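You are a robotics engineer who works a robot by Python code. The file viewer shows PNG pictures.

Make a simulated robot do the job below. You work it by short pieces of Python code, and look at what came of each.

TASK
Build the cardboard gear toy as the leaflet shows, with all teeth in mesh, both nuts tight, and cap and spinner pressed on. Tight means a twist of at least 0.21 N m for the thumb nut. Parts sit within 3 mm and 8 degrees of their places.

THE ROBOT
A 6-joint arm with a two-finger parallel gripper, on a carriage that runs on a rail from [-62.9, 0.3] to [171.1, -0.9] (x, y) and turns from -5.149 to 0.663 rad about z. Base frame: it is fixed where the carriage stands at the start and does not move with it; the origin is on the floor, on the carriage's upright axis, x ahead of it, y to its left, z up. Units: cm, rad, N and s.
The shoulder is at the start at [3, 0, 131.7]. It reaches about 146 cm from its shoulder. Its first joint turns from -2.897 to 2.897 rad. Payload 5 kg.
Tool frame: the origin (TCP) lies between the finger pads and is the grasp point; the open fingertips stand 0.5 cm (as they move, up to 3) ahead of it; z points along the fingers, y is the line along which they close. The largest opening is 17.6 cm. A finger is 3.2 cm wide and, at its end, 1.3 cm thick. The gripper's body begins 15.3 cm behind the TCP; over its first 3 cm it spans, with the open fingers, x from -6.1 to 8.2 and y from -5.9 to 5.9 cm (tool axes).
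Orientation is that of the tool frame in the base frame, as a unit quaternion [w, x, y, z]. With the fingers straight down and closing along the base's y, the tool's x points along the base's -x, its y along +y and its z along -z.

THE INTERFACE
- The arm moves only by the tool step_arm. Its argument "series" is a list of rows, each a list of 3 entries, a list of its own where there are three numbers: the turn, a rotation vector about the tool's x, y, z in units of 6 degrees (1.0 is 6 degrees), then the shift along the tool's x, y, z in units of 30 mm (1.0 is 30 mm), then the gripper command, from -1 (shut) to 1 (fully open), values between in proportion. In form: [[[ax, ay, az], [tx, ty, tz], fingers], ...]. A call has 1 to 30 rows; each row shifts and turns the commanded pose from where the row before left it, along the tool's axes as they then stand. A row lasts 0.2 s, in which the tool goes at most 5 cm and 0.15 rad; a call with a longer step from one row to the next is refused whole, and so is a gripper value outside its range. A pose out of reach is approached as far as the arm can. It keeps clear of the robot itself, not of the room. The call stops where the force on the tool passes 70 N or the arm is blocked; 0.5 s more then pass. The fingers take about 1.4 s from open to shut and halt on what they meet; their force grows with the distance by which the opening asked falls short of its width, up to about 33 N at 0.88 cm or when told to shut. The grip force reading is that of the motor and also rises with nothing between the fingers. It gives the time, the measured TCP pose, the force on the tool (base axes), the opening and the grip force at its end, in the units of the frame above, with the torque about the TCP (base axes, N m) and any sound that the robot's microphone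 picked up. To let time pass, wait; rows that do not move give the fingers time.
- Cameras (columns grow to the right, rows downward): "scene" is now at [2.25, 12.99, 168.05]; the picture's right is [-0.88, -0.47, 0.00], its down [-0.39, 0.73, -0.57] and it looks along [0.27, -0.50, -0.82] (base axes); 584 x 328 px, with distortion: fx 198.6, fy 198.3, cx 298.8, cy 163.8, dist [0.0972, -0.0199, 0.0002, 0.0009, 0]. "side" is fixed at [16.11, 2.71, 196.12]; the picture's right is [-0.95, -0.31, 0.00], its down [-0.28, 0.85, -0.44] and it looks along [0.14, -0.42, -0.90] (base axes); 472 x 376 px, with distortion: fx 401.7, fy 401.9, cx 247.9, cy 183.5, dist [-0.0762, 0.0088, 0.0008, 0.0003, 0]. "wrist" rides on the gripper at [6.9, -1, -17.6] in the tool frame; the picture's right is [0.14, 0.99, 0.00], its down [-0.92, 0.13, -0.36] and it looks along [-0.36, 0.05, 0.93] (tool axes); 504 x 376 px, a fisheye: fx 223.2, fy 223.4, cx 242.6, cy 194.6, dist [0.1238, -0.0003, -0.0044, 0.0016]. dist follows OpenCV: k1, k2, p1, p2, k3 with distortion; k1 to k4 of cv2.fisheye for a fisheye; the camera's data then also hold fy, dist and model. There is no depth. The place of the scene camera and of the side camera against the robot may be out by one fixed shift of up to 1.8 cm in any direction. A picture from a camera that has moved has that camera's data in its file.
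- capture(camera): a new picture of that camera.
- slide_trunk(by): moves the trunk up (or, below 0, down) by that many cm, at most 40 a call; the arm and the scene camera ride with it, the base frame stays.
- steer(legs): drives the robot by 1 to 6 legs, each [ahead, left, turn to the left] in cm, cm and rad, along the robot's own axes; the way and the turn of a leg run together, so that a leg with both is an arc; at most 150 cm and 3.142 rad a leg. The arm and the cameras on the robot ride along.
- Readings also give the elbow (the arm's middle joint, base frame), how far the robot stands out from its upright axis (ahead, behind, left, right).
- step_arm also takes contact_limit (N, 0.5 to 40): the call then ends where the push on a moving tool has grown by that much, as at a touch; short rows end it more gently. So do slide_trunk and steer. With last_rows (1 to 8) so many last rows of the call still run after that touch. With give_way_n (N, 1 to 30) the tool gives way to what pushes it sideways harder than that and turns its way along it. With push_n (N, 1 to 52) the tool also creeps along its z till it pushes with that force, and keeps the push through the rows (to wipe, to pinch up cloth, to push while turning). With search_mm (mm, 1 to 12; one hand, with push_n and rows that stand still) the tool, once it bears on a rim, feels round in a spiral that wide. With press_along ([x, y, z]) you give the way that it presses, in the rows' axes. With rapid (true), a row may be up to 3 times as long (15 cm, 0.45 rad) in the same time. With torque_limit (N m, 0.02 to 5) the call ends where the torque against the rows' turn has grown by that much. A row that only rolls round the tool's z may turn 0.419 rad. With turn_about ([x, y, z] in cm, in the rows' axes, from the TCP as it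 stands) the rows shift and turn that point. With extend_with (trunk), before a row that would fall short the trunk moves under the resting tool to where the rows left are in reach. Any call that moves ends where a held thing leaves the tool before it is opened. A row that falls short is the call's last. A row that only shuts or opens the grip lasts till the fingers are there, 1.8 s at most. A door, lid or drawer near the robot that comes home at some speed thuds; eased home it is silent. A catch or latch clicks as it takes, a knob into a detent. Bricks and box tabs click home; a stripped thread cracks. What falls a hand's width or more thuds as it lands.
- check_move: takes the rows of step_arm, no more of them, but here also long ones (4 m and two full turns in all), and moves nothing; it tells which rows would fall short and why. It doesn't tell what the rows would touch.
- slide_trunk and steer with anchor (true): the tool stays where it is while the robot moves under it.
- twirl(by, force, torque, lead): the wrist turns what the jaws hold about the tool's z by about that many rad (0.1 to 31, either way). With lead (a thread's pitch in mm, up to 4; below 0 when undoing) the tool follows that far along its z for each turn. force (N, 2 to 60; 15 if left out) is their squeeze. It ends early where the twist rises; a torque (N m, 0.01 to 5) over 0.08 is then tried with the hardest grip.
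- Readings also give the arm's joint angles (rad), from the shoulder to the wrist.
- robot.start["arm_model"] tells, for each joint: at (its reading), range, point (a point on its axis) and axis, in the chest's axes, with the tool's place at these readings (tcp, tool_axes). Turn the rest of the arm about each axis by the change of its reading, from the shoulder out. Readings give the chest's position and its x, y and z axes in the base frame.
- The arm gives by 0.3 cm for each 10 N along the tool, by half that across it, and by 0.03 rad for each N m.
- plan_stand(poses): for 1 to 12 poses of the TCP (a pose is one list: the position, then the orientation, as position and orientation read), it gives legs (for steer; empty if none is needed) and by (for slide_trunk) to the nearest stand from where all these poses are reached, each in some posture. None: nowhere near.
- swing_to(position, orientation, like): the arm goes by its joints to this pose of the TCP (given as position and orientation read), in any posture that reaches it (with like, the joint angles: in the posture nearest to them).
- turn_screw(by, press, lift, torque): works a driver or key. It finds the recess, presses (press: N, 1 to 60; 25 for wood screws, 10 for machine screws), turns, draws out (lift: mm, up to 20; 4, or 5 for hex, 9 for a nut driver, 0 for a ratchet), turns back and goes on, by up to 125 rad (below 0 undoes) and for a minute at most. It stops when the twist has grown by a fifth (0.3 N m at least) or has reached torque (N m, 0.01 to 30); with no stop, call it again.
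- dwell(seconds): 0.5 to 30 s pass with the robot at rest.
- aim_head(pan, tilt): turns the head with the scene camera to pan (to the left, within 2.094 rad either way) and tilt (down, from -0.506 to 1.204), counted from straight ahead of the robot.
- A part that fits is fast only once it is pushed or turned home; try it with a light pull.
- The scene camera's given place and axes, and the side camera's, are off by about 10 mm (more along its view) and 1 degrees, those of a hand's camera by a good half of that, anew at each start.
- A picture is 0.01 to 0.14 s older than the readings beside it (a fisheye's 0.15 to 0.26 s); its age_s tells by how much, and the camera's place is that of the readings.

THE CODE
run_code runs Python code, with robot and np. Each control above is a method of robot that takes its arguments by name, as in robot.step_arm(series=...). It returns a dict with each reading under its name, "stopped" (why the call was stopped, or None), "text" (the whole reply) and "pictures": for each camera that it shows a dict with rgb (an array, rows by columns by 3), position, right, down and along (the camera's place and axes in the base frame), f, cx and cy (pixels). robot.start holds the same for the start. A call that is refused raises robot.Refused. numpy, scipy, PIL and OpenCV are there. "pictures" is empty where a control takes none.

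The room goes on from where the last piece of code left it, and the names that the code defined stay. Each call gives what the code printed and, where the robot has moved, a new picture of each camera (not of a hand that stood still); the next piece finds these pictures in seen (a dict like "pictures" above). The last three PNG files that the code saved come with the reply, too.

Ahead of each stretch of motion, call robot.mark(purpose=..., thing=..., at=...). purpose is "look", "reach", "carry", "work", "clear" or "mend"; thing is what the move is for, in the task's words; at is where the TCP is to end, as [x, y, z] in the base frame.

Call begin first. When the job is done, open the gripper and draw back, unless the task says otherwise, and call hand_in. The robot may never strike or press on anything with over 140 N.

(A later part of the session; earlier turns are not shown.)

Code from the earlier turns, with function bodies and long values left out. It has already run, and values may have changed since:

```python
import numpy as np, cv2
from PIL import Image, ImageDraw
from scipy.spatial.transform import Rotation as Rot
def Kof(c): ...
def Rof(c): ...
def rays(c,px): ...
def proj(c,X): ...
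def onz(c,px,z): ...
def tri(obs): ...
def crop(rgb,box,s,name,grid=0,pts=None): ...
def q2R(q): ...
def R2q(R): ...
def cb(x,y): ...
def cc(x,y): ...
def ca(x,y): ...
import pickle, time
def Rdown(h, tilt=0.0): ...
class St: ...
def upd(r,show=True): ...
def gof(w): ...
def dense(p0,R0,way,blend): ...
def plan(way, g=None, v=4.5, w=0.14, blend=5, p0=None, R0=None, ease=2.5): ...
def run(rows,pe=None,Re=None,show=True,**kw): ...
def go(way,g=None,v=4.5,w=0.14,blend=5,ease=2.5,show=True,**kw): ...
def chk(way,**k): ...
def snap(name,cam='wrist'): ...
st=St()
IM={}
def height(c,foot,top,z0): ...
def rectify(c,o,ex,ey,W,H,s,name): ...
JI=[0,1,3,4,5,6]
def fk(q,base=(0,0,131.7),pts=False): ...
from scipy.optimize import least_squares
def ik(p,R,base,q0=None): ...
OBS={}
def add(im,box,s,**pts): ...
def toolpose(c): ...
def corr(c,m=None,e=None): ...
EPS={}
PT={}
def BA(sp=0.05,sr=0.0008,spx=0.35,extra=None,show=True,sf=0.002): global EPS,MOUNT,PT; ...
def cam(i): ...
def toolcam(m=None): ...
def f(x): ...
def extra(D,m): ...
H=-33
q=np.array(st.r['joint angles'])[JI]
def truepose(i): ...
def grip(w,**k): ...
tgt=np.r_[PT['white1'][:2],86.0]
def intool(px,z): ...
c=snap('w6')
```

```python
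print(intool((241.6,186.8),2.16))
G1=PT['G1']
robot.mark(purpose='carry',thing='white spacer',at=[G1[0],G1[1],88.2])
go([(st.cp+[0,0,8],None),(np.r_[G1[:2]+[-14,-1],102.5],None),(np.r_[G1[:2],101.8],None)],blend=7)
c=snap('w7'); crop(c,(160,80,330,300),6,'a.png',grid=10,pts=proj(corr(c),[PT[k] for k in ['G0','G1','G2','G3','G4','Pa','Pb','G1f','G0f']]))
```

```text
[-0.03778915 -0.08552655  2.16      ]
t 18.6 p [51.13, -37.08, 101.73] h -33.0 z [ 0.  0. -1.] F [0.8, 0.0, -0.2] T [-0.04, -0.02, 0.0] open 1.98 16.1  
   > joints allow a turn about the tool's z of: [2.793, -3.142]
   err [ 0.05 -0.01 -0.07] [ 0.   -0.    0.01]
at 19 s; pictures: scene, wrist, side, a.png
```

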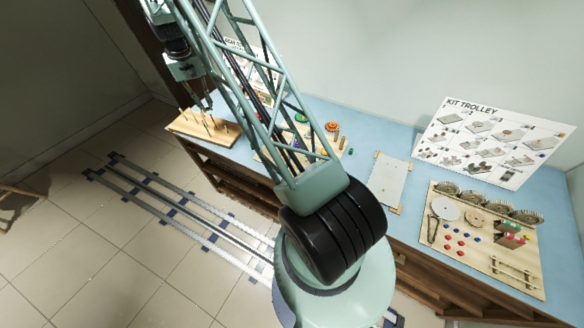

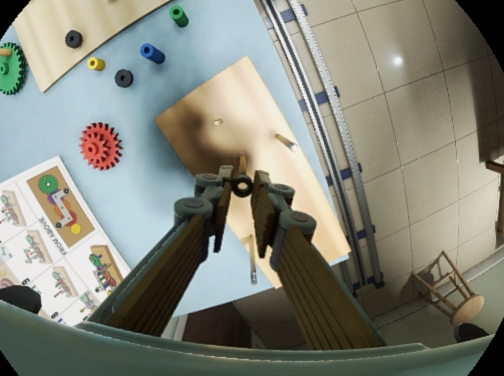

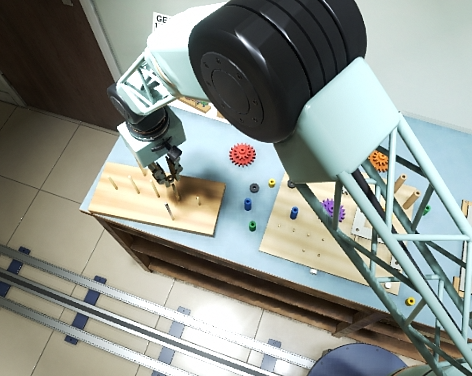

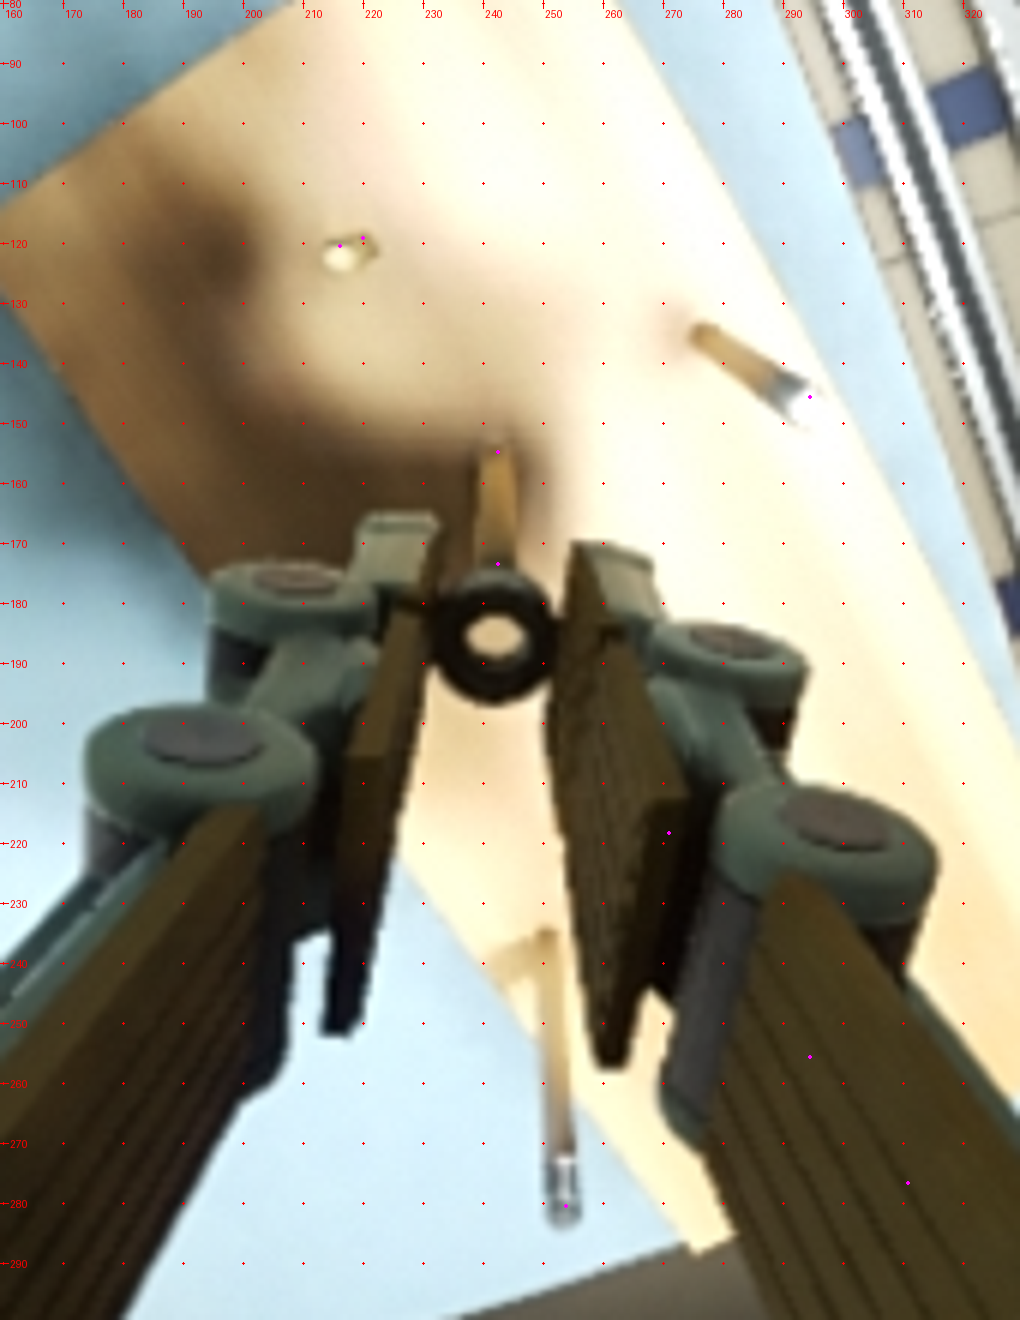

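```python
add('w7',(160,80),6,G0=(340,256),Pa=(803,408),Paf=(703,333),Pb=(563,1211),Pbf=(547,937))
src5=r'''
from scipy.ndimage import map_coordinates, gaussian_filter
def snapn(name,n=4):
    cs=[snap(name) for i in range(n)]
    c=cs[-1]; c['rgb']=np.mean([x['rgb'] for x in cs],axis=0).round().astype(np.uint8); IM[name]=c; pickle.dump(c,open('im_%s.pkl'%name,'wb')); return c
def hole(c,X,rad=0.45,it=3):
    # dark hole near the projection of X
    p=proj(c,X)[0]; rp=rad*223/np.linalg.norm(X-c['position'])
    g=c['rgb'].astype(float).max(axis=2)
    yy,xx=np.mgrid[-12:12.01:.25,-12:12.01:.25]
    for i in range(it):
        v=map_coordinates(g,[yy+p[1],xx+p[0]],order=1); m=np.hypot(xx,yy)<rp*(1.9 if i==0 else 1.5)
        hi=np.percentile(v[m],75); lo=v[m].min(); w=np.clip(((hi+lo)/2-v)/(hi-lo+1e-6)*4+.5,0,1)*m
        p=p+np.array([(w*xx).sum(),(w*yy).sum()])/w.sum()
    return p,hi-lo
def bpt(B,u,v,z): 
    c,s=np.cos(B[2]),np.sin(B[2]); u=np.asarray(u,float);v=np.asarray(v,float)
    return np.stack([B[0]+c*u-s*v,B[1]+s*u+c*v,z+0*u+0*v],-1)
def edges(c,B,span=4):
    f=c['rgb'].astype(float); ch=(f[...,2]-f[...,0]); out=[]
    cu=Rot.from_euler('z',-B[2]).apply(c['position']-[B[0],B[1],0])
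    for ax,sg in [(0,1),(0,-1),(1,1),(1,-1)]:
        z=ZB if sg*cu[ax]<B[3+ax]/2 else ZT
        for t in np.arange(-B[4-ax]/2+.7,B[4-ax]/2-.7,.4):
            uv=lambda a,b:(a,b) if ax==0 else (b,a)
            X=bpt(B,*uv(sg*B[3+ax]/2,t),z); p,p2,p3=proj(c,[X,bpt(B,*uv(sg*B[3+ax]/2,t+.1),z),bpt(B,*uv(sg*(B[3+ax]/2+.1),t),z)])
            if not(8<p[0]<496 and 8<p[1]<345) or np.hypot(p[0]-243,p[1]-195)>265: continue
            d=(p2-p)/np.linalg.norm(p2-p); n=np.array([d[1],-d[0]]); n*=np.sign(n@(p3-p))
            s=np.arange(-span-3,span+3.01,.25); Q=p+s[:,None]*n
            v=np.mean([map_coordinates(ch,[Q[:,1]+k*d[1],Q[:,0]+k*d[0]],order=1) for k in(-1,0,1)],axis=0)
            a=v[:8];b=v[-8:]
            if a.max()>-12 or b.min()<12: continue
            g=np.gradient(v); k=12+np.argmax(g[12:-12]); a=v[max(k-12,0):k-7].mean(); b=v[k+8:k+13].mean(); mid=(a+b)/2
            if b-a<25: continue
            kk=k-6+np.where((v[k-6:k+6]<=mid)&(v[k-5:k+7]>mid))[0]
            if len(kk)==0: continue
            kk=kk[0]; so=s[kk]+.25*(mid-v[kk])/(v[kk+1]-v[kk])
            out.append((ax,sg,t,z,*(p+so*n),*n))
    return np.array(out)
def eres(c,B,E):
    u=np.where(E[:,0]==0,E[:,1]*B[3]/2,E[:,2]); v=np.where(E[:,0]==1,E[:,1]*B[4]/2,E[:,2])
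    return ((proj(c,bpt(B,u,v,E[:,3]))-E[:,4:6])*E[:,6:8]).sum(1)
'''
open('lib5.py','w').write(src5); exec(src5)
for k in ['green1','blue1','yel1','red']:
    if k in PT: p,ct=hole(corr(IM['w7']),PT[k]); print(k,p,proj(corr(IM['w7']),PT[k]),ct); OBS[('w7',k)]=p
BA(extra=extra,show=False,sp=0.08)
ZB=84.88; ZT=82.0
cen=np.mean([PT[k] for k in ['bnl','bfl','bnr','bfr']],axis=0); B=np.array([cen[0],cen[1],np.arctan2(*(PT['G4']-PT['G0'])[1::-1]),39,16.9])
for i in ['w1','w2','w3','w7']:
    c=cam(i); E=edges(c,B); 
    s=least_squares(lambda x:np.r_[eres(c,x,E),(x-B)*.1],B,loss='soft_l1',f_scale=.3); print(i,[int(((E[:,0]==a)&(E[:,1]==b)).sum()) for a,b in [(0,1),(0,-1),(1,1),(1,-1)]],s.x.round(3),s.fun.std().round(2))
print(B,truepose('w7')[0],EPS['w7'],PT['G1'])
crop(IM['w7'],(140,40,370,310),4,'a.png',pts=E[:,4:6]);
```

```text
green1 [175.77603303  11.58779943] [[175.86491148   9.14455761]] 106.37880678573748
blue1 [146.26515197  49.65857499] [[146.1587937   47.32278476]] 112.65968257765753
yel1 [92.0750229  62.62992774] [[91.65076895 60.30818582]] 123.6638108934427
mount [-0.26  0.05  0.3 ] [-0.09  0.34 -0.2 ] -0.0011 sd [0.08 0.08 0.14] [0.09 0.09 0.11]
w1 [15, 30, 20, 85] [ 58.205 -36.195   0.121  38.907  16.987] 0.26
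w2 [9, 39, 34, 94] [ 58.195 -36.187   0.123  38.98   17.029] 0.3
w3 [0, 39, 39, 53] [ 58.295 -36.171   0.123  38.964  17.024] 0.57
w7 [0, 39, 18, 61] [ 57.672 -36.232   0.121  37.883  17.048] 0.35
[ 58.24743235 -36.19272587   0.12143934  39.          16.9       ] [ 51.1479462  -37.06358541 101.89537889] [-8.34752029e-02  6.31363019e-02  7.93458021e-02  2.05147334e-05
  4.68811299e-04 -4.84193381e-04] [ 51.21862049 -37.08892635  95.68657   ]
at 19 s; pictures: a.png
```

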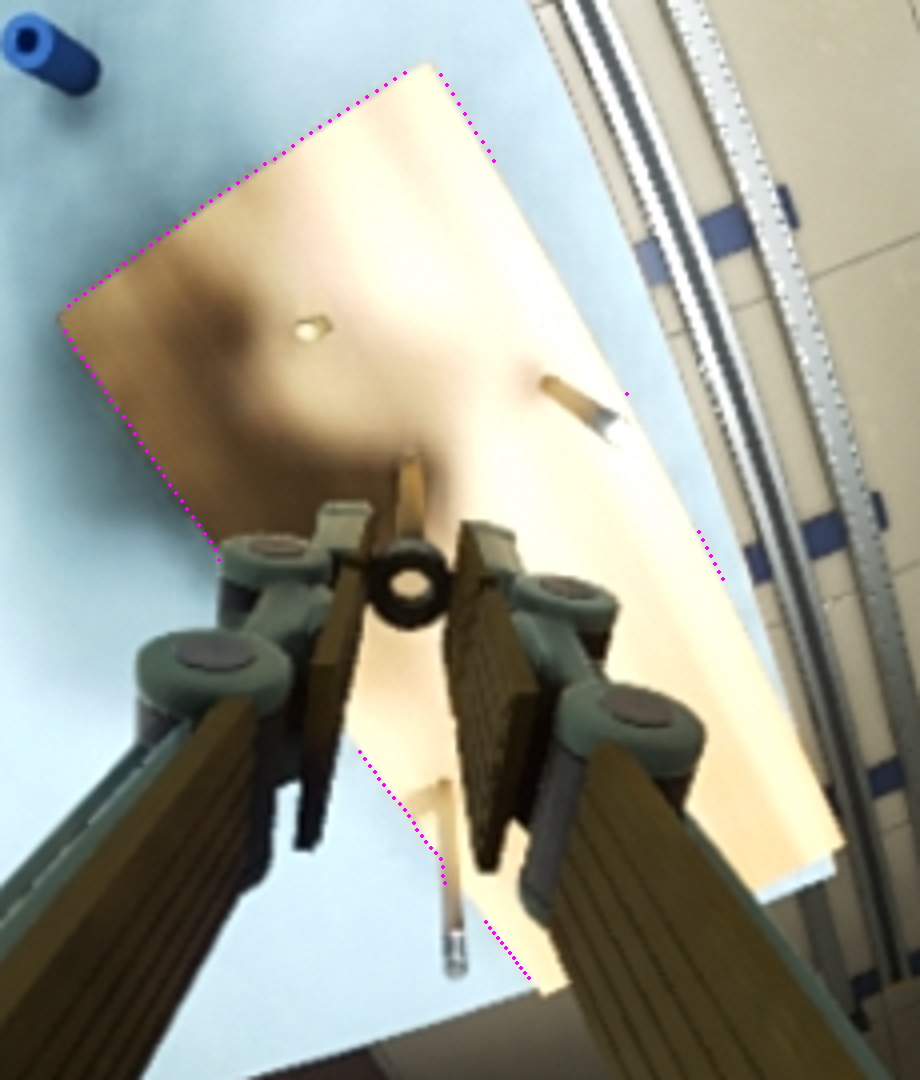

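```python
off=intool((241.9,185.6),2.6); print(off)
tp,tR=truepose('w7'); d=PT['G1'][:2]-(tp+tR@off)[:2]; print(d)
go([(np.r_[st.cp[:2]+d,99.6],None),(np.r_[st.cp[:2]+d,97.0],None)],blend=.5,v=1.0,ease=1,contact_limit=3)
c=snap('w8'); crop(c,(200,130,290,220),8,'a.png',grid=10)
```

```text
[-0.05142479  0.01868178  2.6       ]
[ 0.02494611 -0.01187081]
t 21.0 p [51.1, -37.11, 96.99] h -33.0 z [ 0.  0. -1.] F [-0.6, 0.3, 0.4] T [0.01, -0.05, 0.0] open 1.98 16.0  
   > joints allow a turn about the tool's z of: [2.793, -3.142]
   err [-0.01 -0.03 -0.01] [ 0.   -0.    0.01]
at 21 s; pictures: scene, wrist, side, a.png
```

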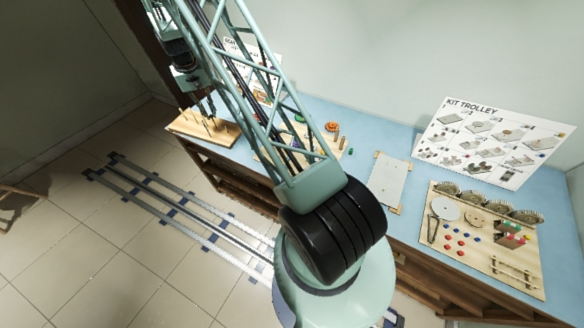

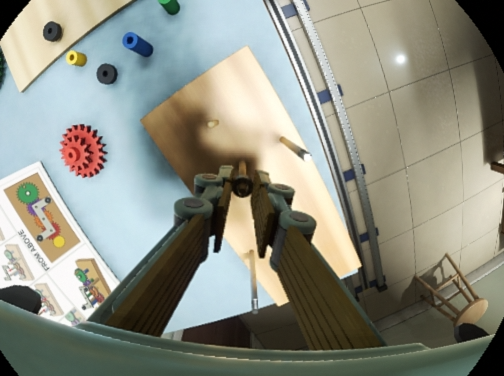

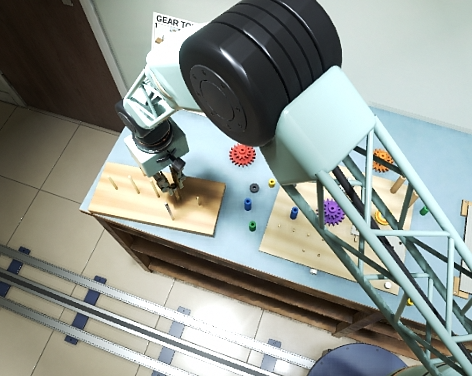

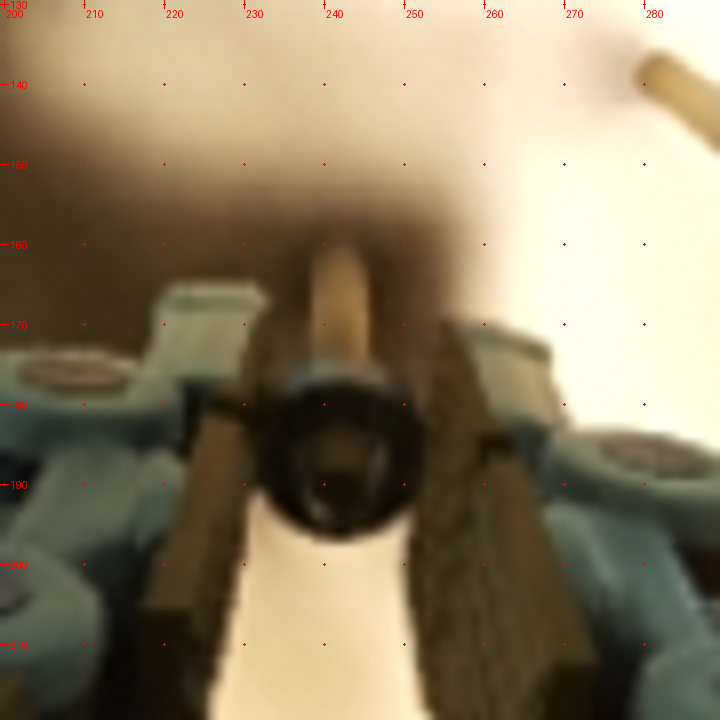

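```python
go([(np.r_[st.cp[:2],87.95],None)],v=1.6)
c=snap('w9')
robot.mark(purpose='clear',thing='white spacer',at=[st.cp[0],st.cp[1],101])
grip(3.0)
c=snap('w10'); crop(c,(190,120,300,230),8,'a.png',grid=10)
crop(IM['w5'],(335,145,390,200),16,'b.png',grid=10)
```

```text
t 23.1 p [51.09, -37.1, 87.95] h -33.0 z [ 0.  0. -1.] F [0.4, -0.6, 0.0] T [0.01, -0.01, 0.01] open 1.98 16.4  
   > joints allow a turn about the tool's z of: [2.793, -3.142]
   err [-0.02 -0.02  0.  ] [ 0.   -0.    0.01]
t 23.7 p [51.08, -37.1, 87.97] h -33.0 z [ 0.  0. -1.] F [0.3, -0.9, 0.4] T [0.0, 0.04, -0.01] open 3.0 0.2  
   > mean force: [-0.01, 0.07, 0.3]
   > joints allow a turn about the tool's z of: [2.793, -3.142]
at 24 s; pictures: scene, wrist, side, a.png, b.png
```

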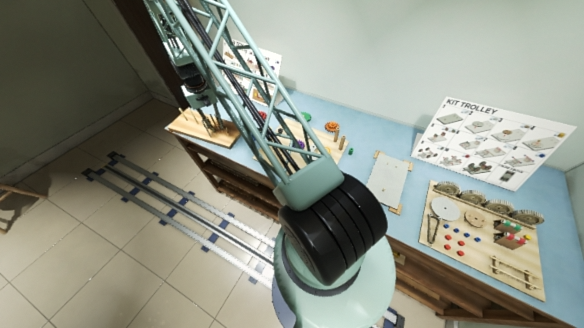

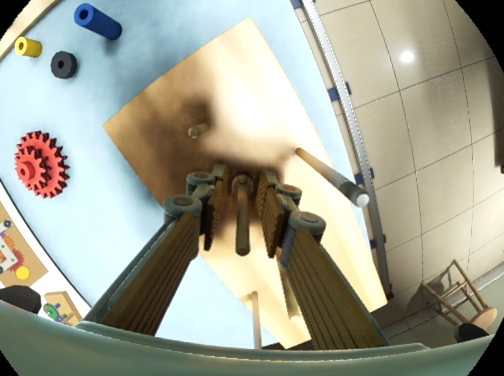

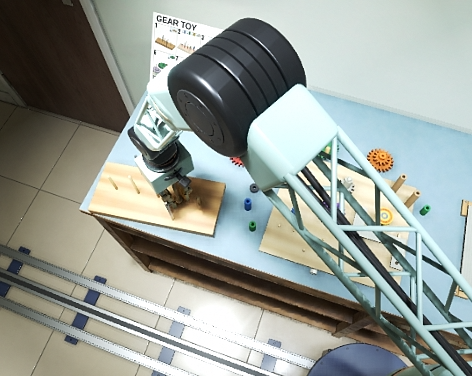

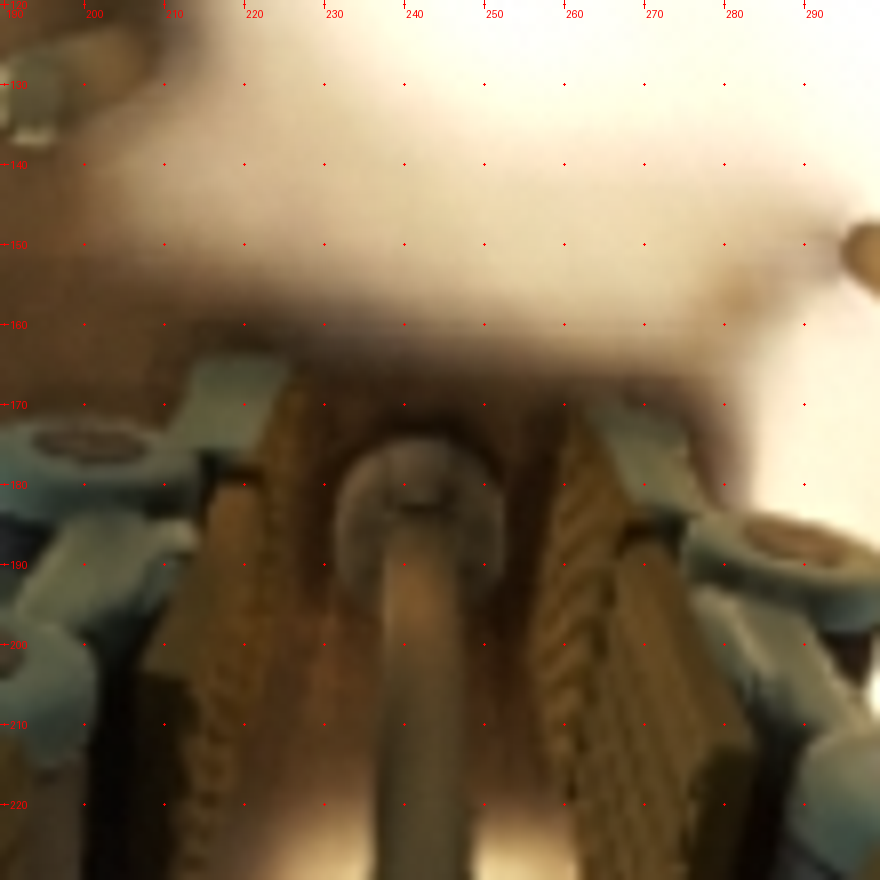

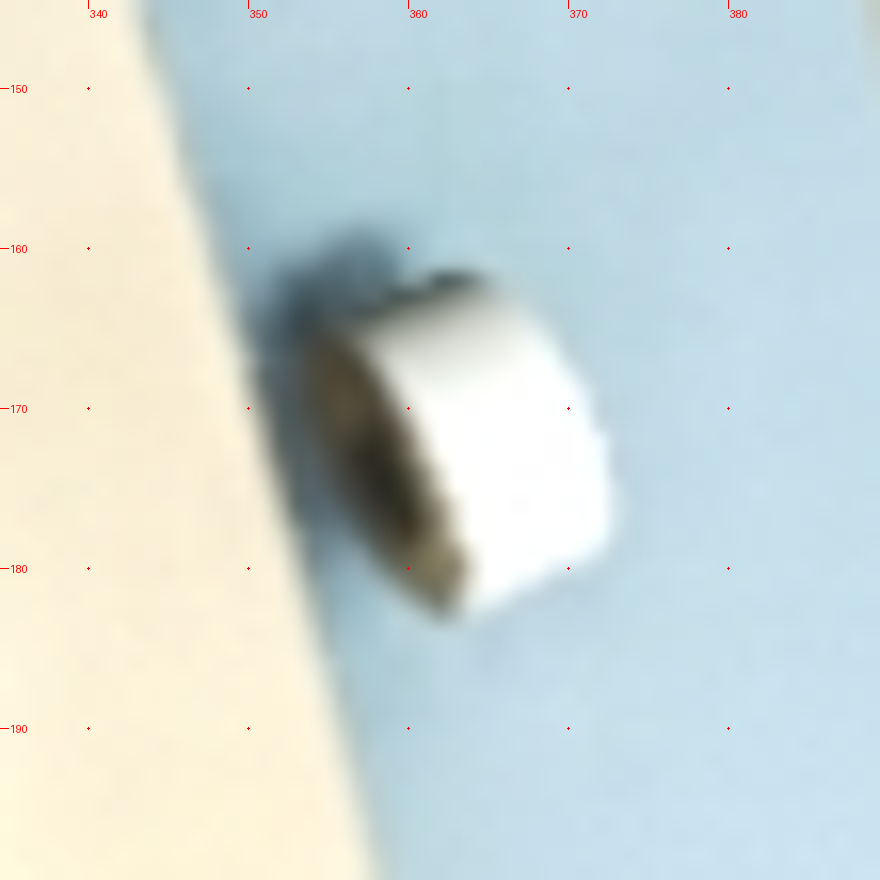

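```python
def autoobs(i,names,rad=0.45,tol=5):
    c=corr(IM[i])
    for k in names:
        p0=proj(c,PT[k])[0]
        if not(5<p0[0]<498 and 5<p0[1]<345): continue
        p,ct=hole(c,PT[k],rad)
        if np.linalg.norm(p-p0)<tol: OBS[(i,k)]=p; print(k,(p-p0).round(1),int(ct),end='; ')
    print()
autoobs('w5',['h3','h4','h5','blue2','white1'])
autoobs('w8',['blue1','yel1'])
BA(extra=extra,show=False,sp=0.08)
def cylpts(cen,ax,r,L,n=24):
    ax=np.array(ax,float)/np.linalg.norm(ax); a=np.cross(ax,[0,0,1.]) if abs(ax[2])<.9 else np.cross(ax,[1.,0,0]); a/=np.linalg.norm(a); b=np.cross(ax,a)
    t=np.linspace(0,2*np.pi,n,endpoint=False); ring=r*(np.outer(np.cos(t),a)+np.outer(np.sin(t),b))
    return np.r_[cen+ring+ax*L/2,cen+ring-ax*L/2]
def multi(items,name,half=16,s=14):
    ims=[]
    for c,X,pts in items:
        p=proj(c,X)[0].round().astype(int); ims.append(crop(c,(p[0]-half,p[1]-half,p[0]+half,p[1]+half),s,None,pts=None if pts is None else proj(c,pts)))
    W=sum(i.width for i in ims); o=Image.new('RGB',(W,ims[0].height)); x=0
    for i in ims: o.paste(i,(x,0)); x+=i.width
    o.save(name)
Lc=np.array([7.3,-29.35,83.0]); az=np.radians(86)
pts=cylpts(Lc,[np.cos(az),np.sin(az),0],1,1.0)
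multi([(cam(i),Lc,pts) for i in ['w3','w4','w5']],'a.png')
print(PT['lying'])
for nm,w in [('T-',[(st.cp+[0,0,13],None),((20,-35,101),Rdown(60,20)),((7.2,-31,86),Rdown(88,45))]),('T+',[(st.cp+[0,0,13],None),((20,-30,101),Rdown(-80,20)),((7.2,-27,86),Rdown(-92,45))])]:
    print(nm); chk(w)
```

```text
h3 [-0.4 -0.6] 148; h4 [-0.8  0.5] 122; h5 [-0.5 -0.9] 189; blue2 [-0.3 -0.7] 176; white1 [ 0.6 -1.2] 77; 
blue1 [-0.1  0.7] 114; yel1 [-0.3  0.6] 133; 
mount [-0.26  0.07  0.3 ] [-0.08  0.34 -0.17] -0.0012 sd [0.07 0.07 0.14] [0.09 0.09 0.09]
[  7.29784286 -29.23141061  82.96556226]
T-
22 rows
would fall short: row 20, 22 (row 20: joint 6 at its end (1 is at the shoulder); short by 3.2 cm and 0.105 rad; another posture of the arm reaches the last pose; with extend_with the robot looks for a place from which the rows are in reach)
T+
17 rows
would fall short: row 11, 12, 13, 14, 15, 16 (row 11: joint 6 at its end (1 is at the shoulder); short by 0.8 cm and 0.017 rad; the last pose is in reach with the trunk moved by 5.0 cm; with extend_with the robot looks for a place from which the rows are in reach)
at 24 s; pictures: scene, wrist, side, a.png
```

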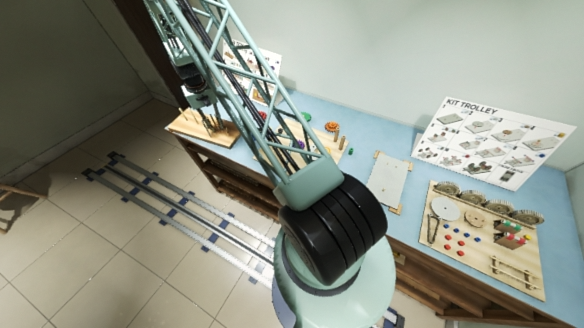

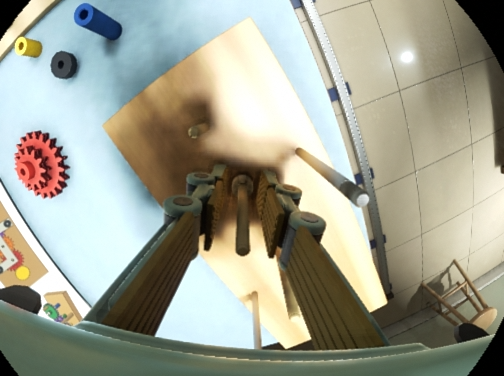

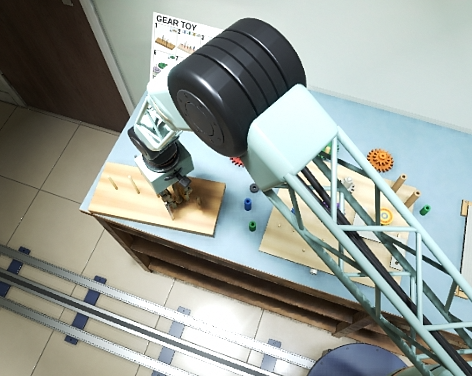

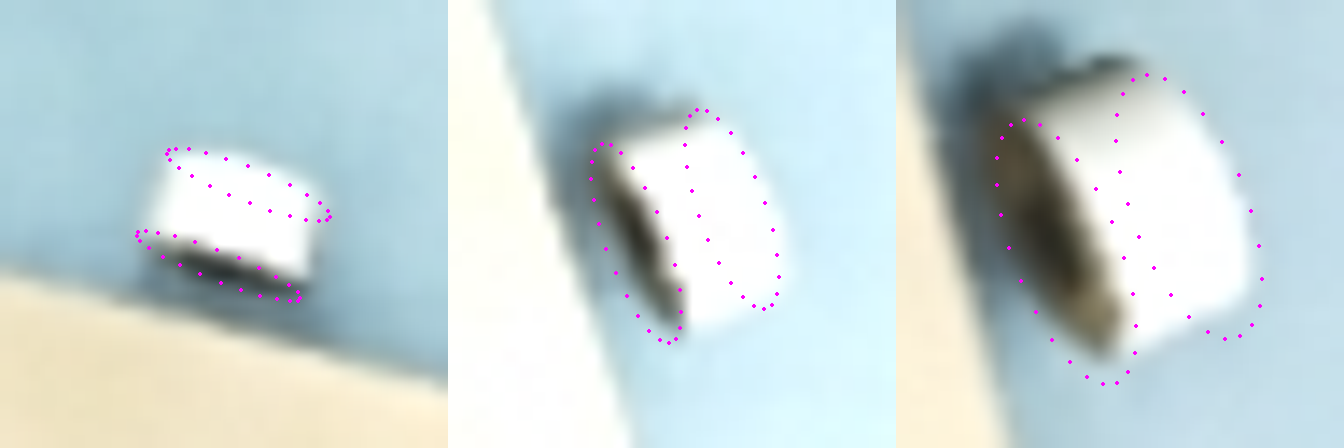

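```python
Rg=Rdown(-91,-45); ot=np.array([-1.03,0,2.43]); Lc=np.array([7.3,-29.25,83.0])
hov=Lc-Rg@ot+[0,0,3.5]
w=[(st.cp+[0,0,14],None,st.g),((24,-34,100),Rdown(-70,-25),gof(3.6)),(hov,Rg,gof(3.6))]
rows,pe,Re=plan(w,blend=[2.5,10]); print(len(rows)); t=robot.check_move(series=rows)['text']; print(t)
print(ik(np.array([44.8,-37.9,92])-Rdown(0,45)@ot,Rdown(0,45),np.array([-29.6,.2,131.7])))
if t.startswith('every'):
    robot.mark(purpose='reach',thing='white spacer lying on its side',at=(hov-[0,0,3.5]).tolist())
    run(rows,pe,Re)
    c=snapn('w11'); crop(c,(190,130,300,240),8,'a.png',grid=10,pts=proj(corr(c),cylpts(Lc,[np.cos(1.553),np.sin(1.553),0],1,1.0)))
```

```text
16
every row is in reach
(array([ 0.7 ,  0.99,  2.19, -0.67, -0.82, -0.04]), 0.0)
t 27.3 p [7.23, -30.25, 89.03] h -90.9 z [ 0.014  0.71  -0.704] F [-0.4, 0.2, -0.1] T [-0.02, 0.0, 0.0] open 3.59 0.0  
   > joints allow a turn about the tool's z of: [2.967, -2.967]
   err [-0.05 -0.01  0.08] [ 0.26 -0.11 -0.01]
at 27 s; pictures: scene, wrist, side, a.png
```

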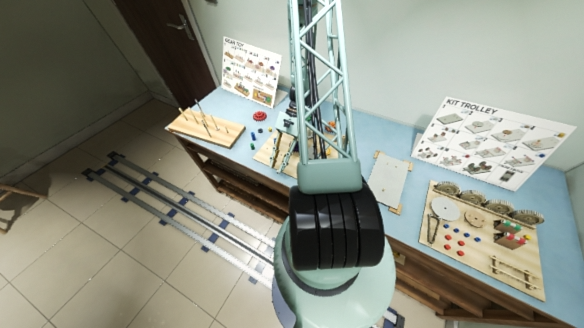

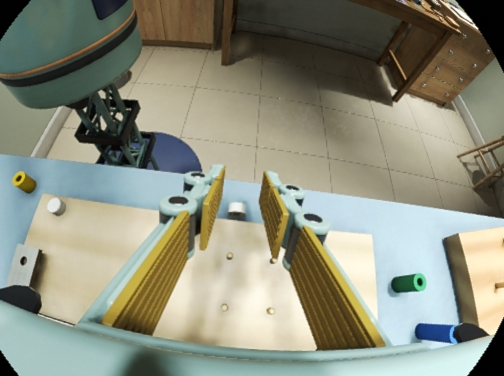

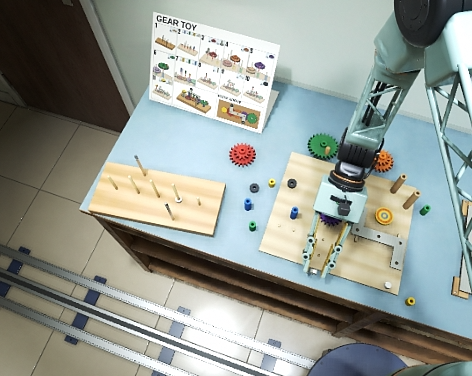

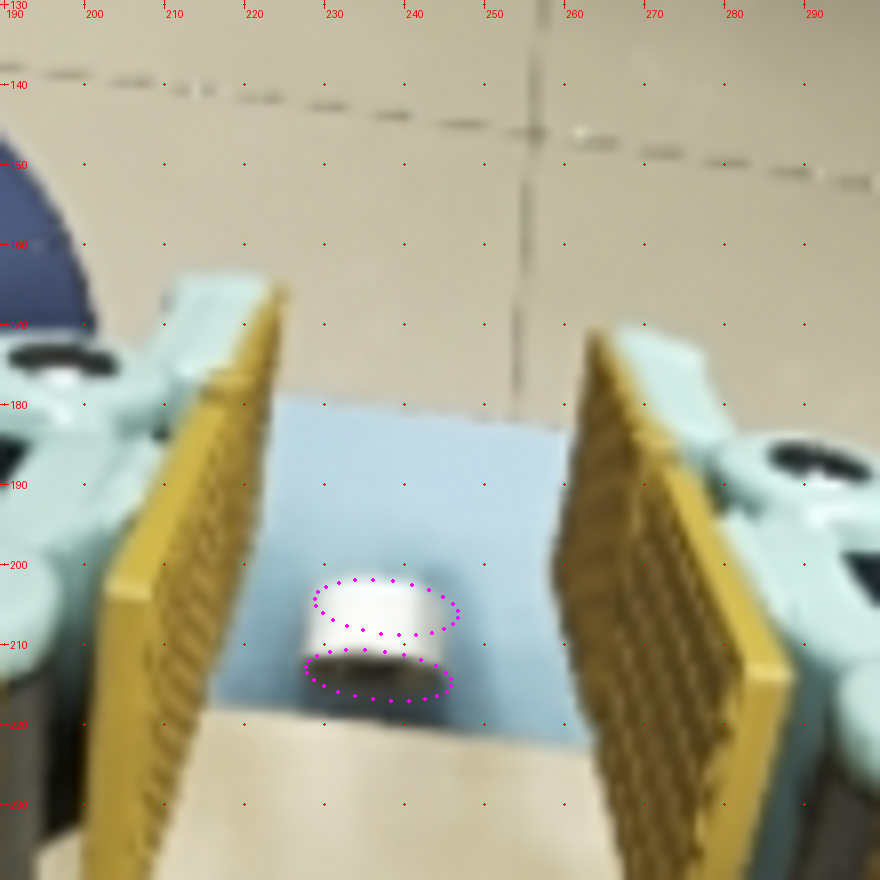

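```python
PT['yel2']=onz(cam('w3'),OBS[('w3','yel2')],84.3)[0]
autoobs('w11',['green1','blue1','yel2'])
OBS[('w11','lying')]=np.array([236.6,208.9])
BA(extra=extra,show=False,sp=0.08)
tp,tR=truepose('w11'); print(tp,st.cp,PT['lying'],PT['yel2'],PT['trayc'])
Rg=Rdown(-89,-45); Lc=np.r_[PT['lying'][:2],83.0]
tgt=Lc-Rg@ot+(st.cp-tp); print(tgt)
go([(tgt,Rg)],v=.6,ease=1,contact_limit=4)
c=snapn('w12',2); crop(c,(200,150,290,230),8,'a.png',grid=10,pts=proj(toolcam(),cylpts(ot,[.707,0,.707],1,1.0)))
```

```text
green1 [ 0.6 -1.2] 180; blue1 [ 3.8 -0.1] 20; yel2 [-0.8 -0.3] 166; 
mount [-0.28  0.09  0.24] [-0.05  0.34 -0.12] -0.0012 sd [0.07 0.07 0.11] [0.08 0.09 0.08]
w11 4 rms 0.40 [ 0.04  0.01 -0.18] [ 0.02  0.02 -0.01] [('blue1', [-0.9, -0.2])]
[  7.28365096 -30.16112361  88.90784064] [  7.282723   -30.23979872  88.94658946] [  7.27779523 -29.2379569   83.02005715] [-21.00252875 -29.20569213  83.72694816] [ 24.066628   -30.59990085  82.76402675]
[  7.29414426 -30.30643073  85.48533829]
t 29.5 p [7.23, -30.42, 85.43] h -88.9 z [-0.01   0.707 -0.707] F [0.2, 0.6, -0.3] T [0.01, -0.05, 0.03] open 3.59 0.1  
   > joints allow a turn about the tool's z of: [2.967, -2.967]
   err [-0.06 -0.11 -0.06] [ 0.   -0.15 -0.01]
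at 30 s; pictures: scene, wrist, side, a.png
```

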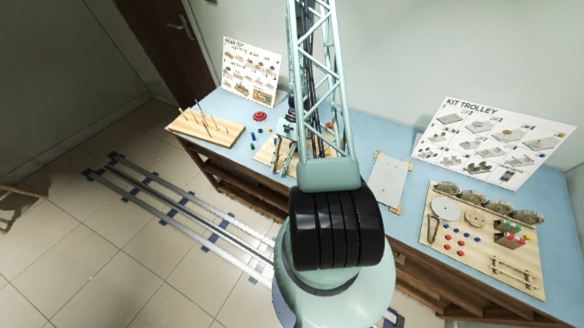

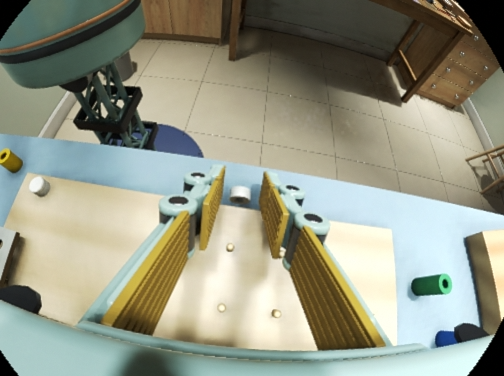

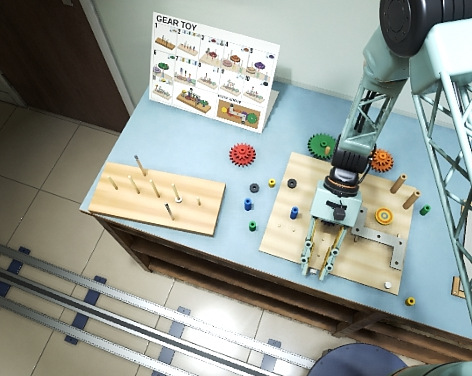

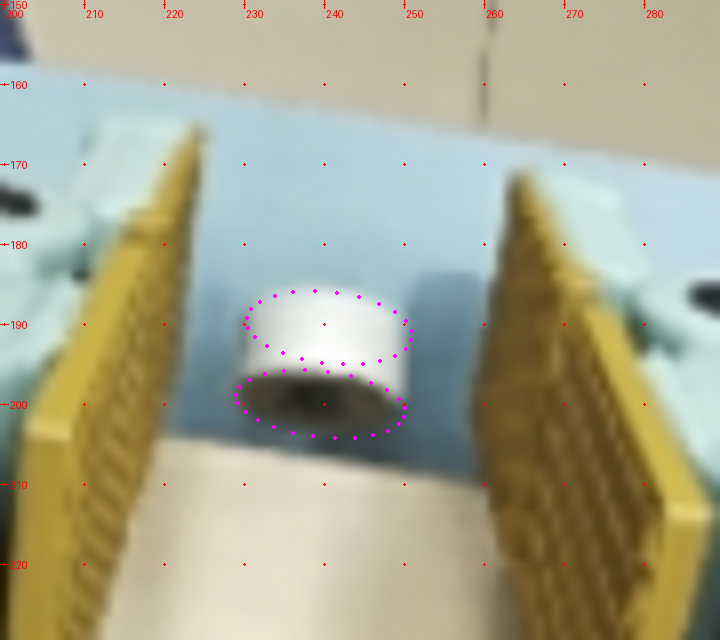

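```python
del OBS[('w11','blue1')]
grip(1.3)
c=snapn('w13',3); crop(c,(210,165,275,225),10,'a.png',grid=10,pts=proj(toolcam(),cylpts(ot,[.707,0,.707],1,1.0)))
BASE=np.array([-29.6,.2,131.7])
def track(way,**k):
    rows,pe,Re=plan(way,**k); p=st.cp.copy();R=st.cR.copy(); q=np.array(st.r['joint angles'])[JI]; Q=[]
    for rw in rows:
        p=p+R@np.array(rw[1])*3; R=R@Rot.from_rotvec(np.array(rw[0])*np.radians(6)).as_matrix()
        q,e=ik(p,R,BASE,q); Q.append(np.r_[q,e])
    return np.array(Q)
for h in [30,45,60]:
    Rp=Rdown(h,45); hov=np.r_[PT['G0'][:2],92.0]-Rp@ot
    w=[(st.cp+[0,0,9],None),(hov+[-6,-1,4],Rot.from_matrix(Rp).as_matrix()),(hov,Rp)]
    Q=track(w); print(h,len(Q)); print(Q[::3]); chk(w)
```

```text
t 30.7 p [7.27, -30.41, 85.41] h -88.5 z [-0.015  0.707 -0.707] F [0.2, 1.1, -1.2] T [0.0, 0.01, 0.03] open 1.96 19.6  
   > mean force: [0.16, -0.19, 0.09]
   > joints allow a turn about the tool's z of: [2.967, -2.967]
30 24
[[ 1.01  1.1   2.05  0.55  0.78 -0.01  0.  ]
 [ 0.98  0.96  2.09  0.53  0.82 -0.04  0.  ]
 [ 0.92  0.9   2.11  0.61  0.7  -0.41  0.  ]
 [ 0.88  0.86  2.12  0.78  0.59 -0.87  0.  ]
 [ 0.86  0.85  2.14  1.06  0.53 -1.47  0.  ]
 [ 0.86  0.86  2.13  1.36  0.56 -2.1   0.  ]
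 [ 0.87  0.9   2.09  1.54  0.67 -2.63  0.  ]
 [ 0.84  0.98  1.98  1.6   0.76 -2.89  0.  ]]
24 rows
every row is in reach
45 25
[[ 1.01  1.1   2.05  0.55  0.78 -0.01  0.  ]
 [ 0.98  0.97  2.08  0.53  0.83 -0.05  0.  ]
 [ 0.93  0.92  2.08  0.58  0.76 -0.42  0.  ]
 [ 0.9   0.89  2.07  0.69  0.69 -0.85  0.  ]
 [ 0.88  0.88  2.06  0.86  0.65 -1.35  0.  ]
 [ 0.88  0.89  2.03  1.03  0.66 -1.87  0.  ]
 [ 0.88  0.92  1.97  1.15  0.74 -2.34  0.  ]
 [ 0.88  0.98  1.89  1.22  0.84 -2.76  0.  ]
 [ 0.82  1.05  1.77  1.24  0.84 -2.71  0.  ]]
25 rows
every row is in reach
60 26
[[ 1.01  1.1   2.05  0.55  0.78 -0.01  0.  ]
 [ 0.98  0.97  2.07  0.53  0.84 -0.05  0.  ]
 [ 0.94  0.94  2.05  0.56  0.81 -0.43  0.  ]
 [ 0.91  0.92  2.02  0.63  0.79 -0.84  0.  ]
 [ 0.89  0.92  1.98  0.72  0.78 -1.27  0.  ]
 [ 0.88  0.93  1.93  0.81  0.8  -1.72  0.  ]
 [ 0.87  0.96  1.85  0.88  0.86 -2.14  0.  ]
 [ 0.87  1.    1.75  0.92  0.94 -2.54  0.  ]
 [ 0.81  1.09  1.61  0.95  0.98 -2.63  0.  ]]
26 rows
every row is in reach
at 31 s; pictures: scene, wrist, side, a.png
```

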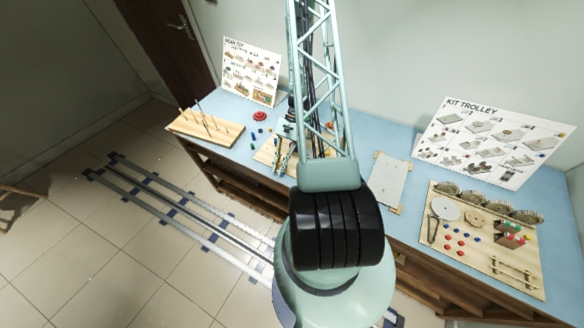

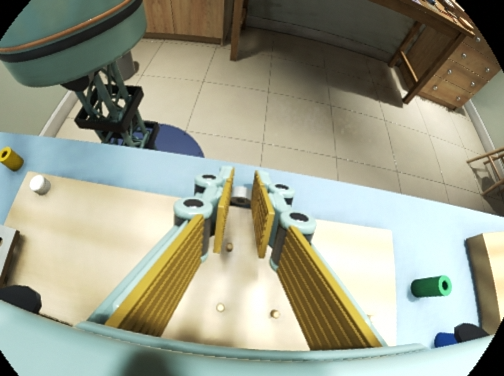

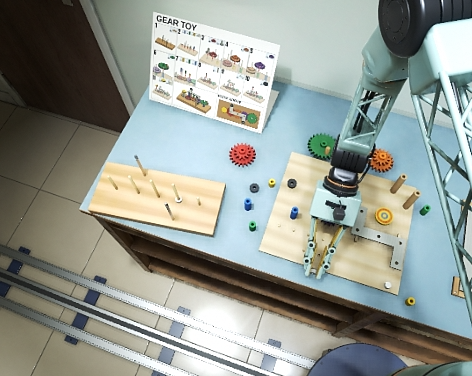

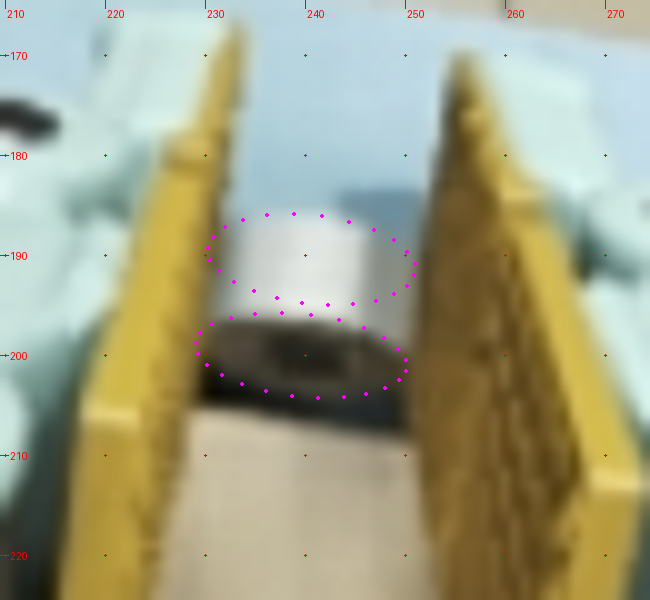

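```python
Rp=Rdown(45,45); hov=np.r_[PT['G0'][:2],91.6]-Rp@ot
robot.mark(purpose='carry',thing='white spacer',at=(hov-[0,0,4]).tolist())
go([(st.cp+[0,0,9],None),(hov+[-4,-1,4],Rot.from_matrix(Rp).as_matrix()),(hov,Rp)],blend=[5,3])
c=snapn('w14',3); crop(c,(150,90,350,260),6,'a.png',grid=10,pts=np.r_[proj(toolcam(),cylpts(ot,[.707,0,.707],1,1.0)),proj(corr(c),[PT[k] for k in ['G0','G1','G2','G3','G4','Pa','Pb','G1f','G0f','Paf','bnl','bfl','Pbf']])])
```

```text
t 36.3 p [43.32, -39.65, 92.56] h 45.4 z [ 0.494  0.501 -0.71 ] F [-0.1, -0.3, -0.6] T [0.01, 0.02, 0.0] open 1.96 19.3  
   > joints allow a turn about the tool's z of: [5.585, -0.175]
   err [ 0.15 -0.05 -0.03] [-0.18  0.19  0.42]
at 36 s; pictures: scene, wrist, side, a.png
```

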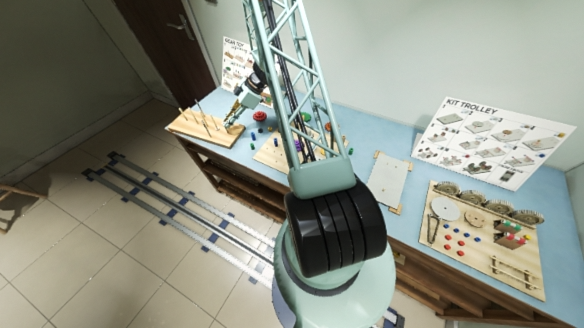

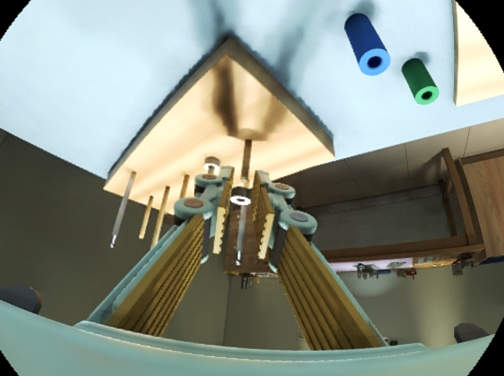

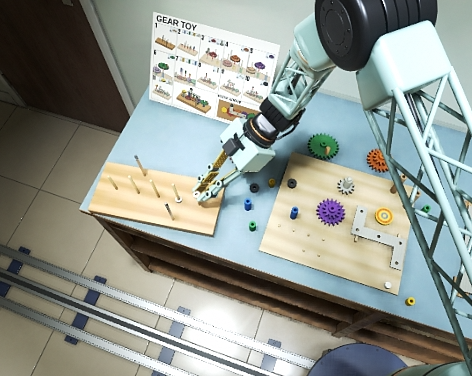

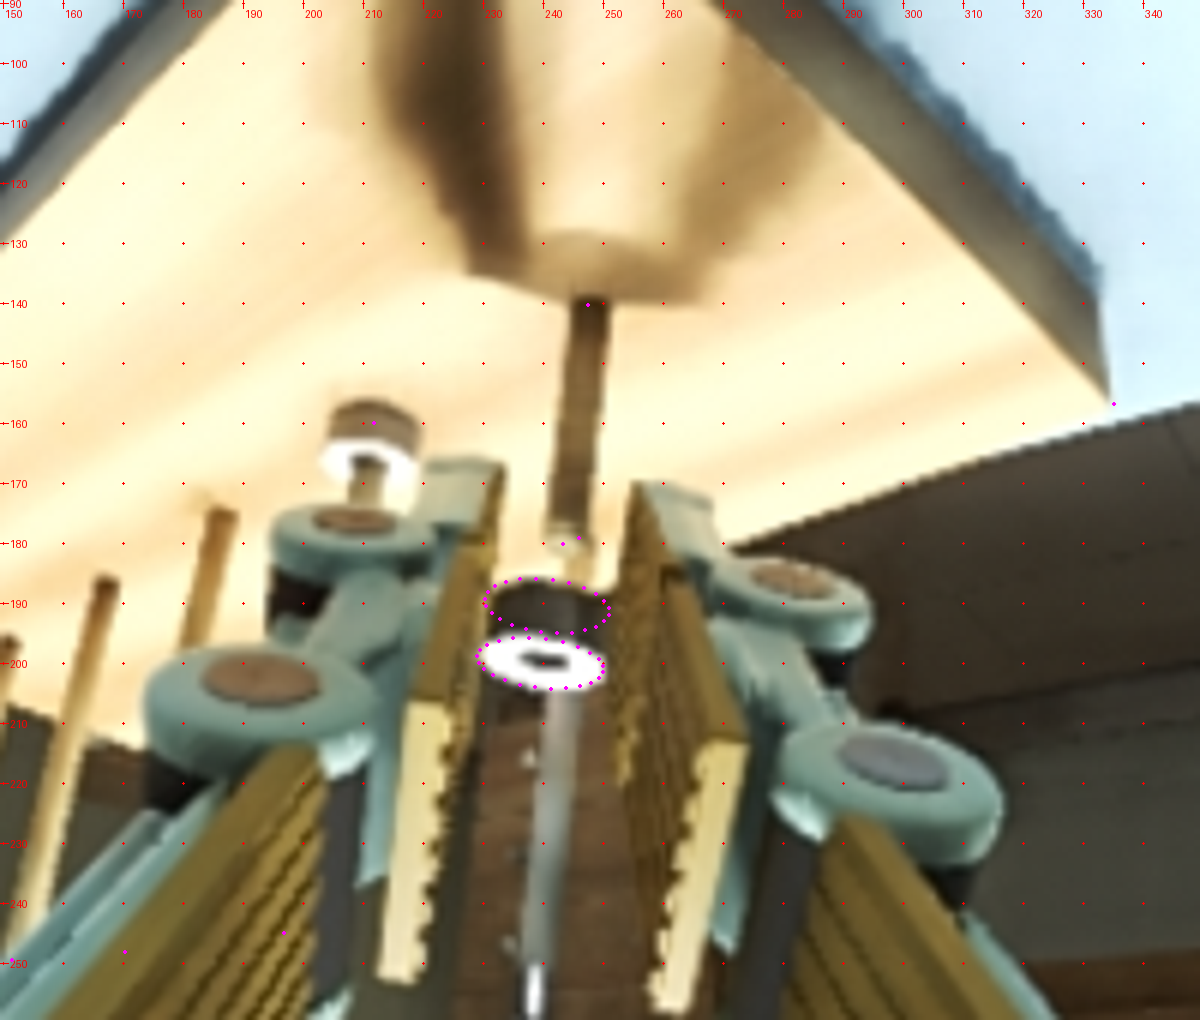

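```python
add('w14',(150,90),6,G0=(569,541),G0f=(591,303),bnl=(1112,403))
autoobs('w14',['green1','blue1'])
BA(extra=extra,show=False,sp=0.08)
tp,tR=truepose('w14'); sp_=tp+tR@(ot+[0,0.02,0]); d=PT['G0']-sp_; print(tp,st.cp,sp_,PT['G0'],d)
t1=st.cp+[d[0],d[1],-.6]
go([(t1,None),(t1+[0,0,-3.5],None)],blend=.3,v=.5,ease=1,contact_limit=3)
c=snapn('w15',2); crop(c,(200,140,290,230),8,'a.png',grid=10,pts=proj(toolcam(),cylpts(ot,[.707,0,.707],1,1.0)))
```

```text
green1 [-0.7  1.9] 201; blue1 [-0.4  0.7] 200; 
mount [-0.24  0.08  0.2 ] [-0.08  0.33 -0.17] -0.001 sd [0.05 0.06 0.09] [0.08 0.08 0.08]
[ 43.34563415 -39.70000347  92.49622302] [ 43.17175821 -39.60062485  92.58994949] [ 45.0434682  -37.94251493  91.49882963] [ 44.88260366 -37.82254093  89.75852864] [-0.16086454  0.11997401 -1.74030099]
t 37.9 p [43.09, -39.52, 91.28] h 45.4 z [ 0.493  0.503 -0.71 ] F [2.0, -1.3, 0.5] T [0.05, 0.02, 0.01] open 1.96 19.7 STOP stopped in row 6: the force on the tool changed by as much as was asked; the commanded pose now lies on the row's line, as far along as the tool got
   > joints allow a turn about the tool's z of: [5.76, -0.175]
   > stopped in row 6: the force on the tool changed by as much as was asked; the commanded pose now lies on the row's line, as far along as the tool got
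at 38 s; pictures: scene, wrist, side, a.png
```

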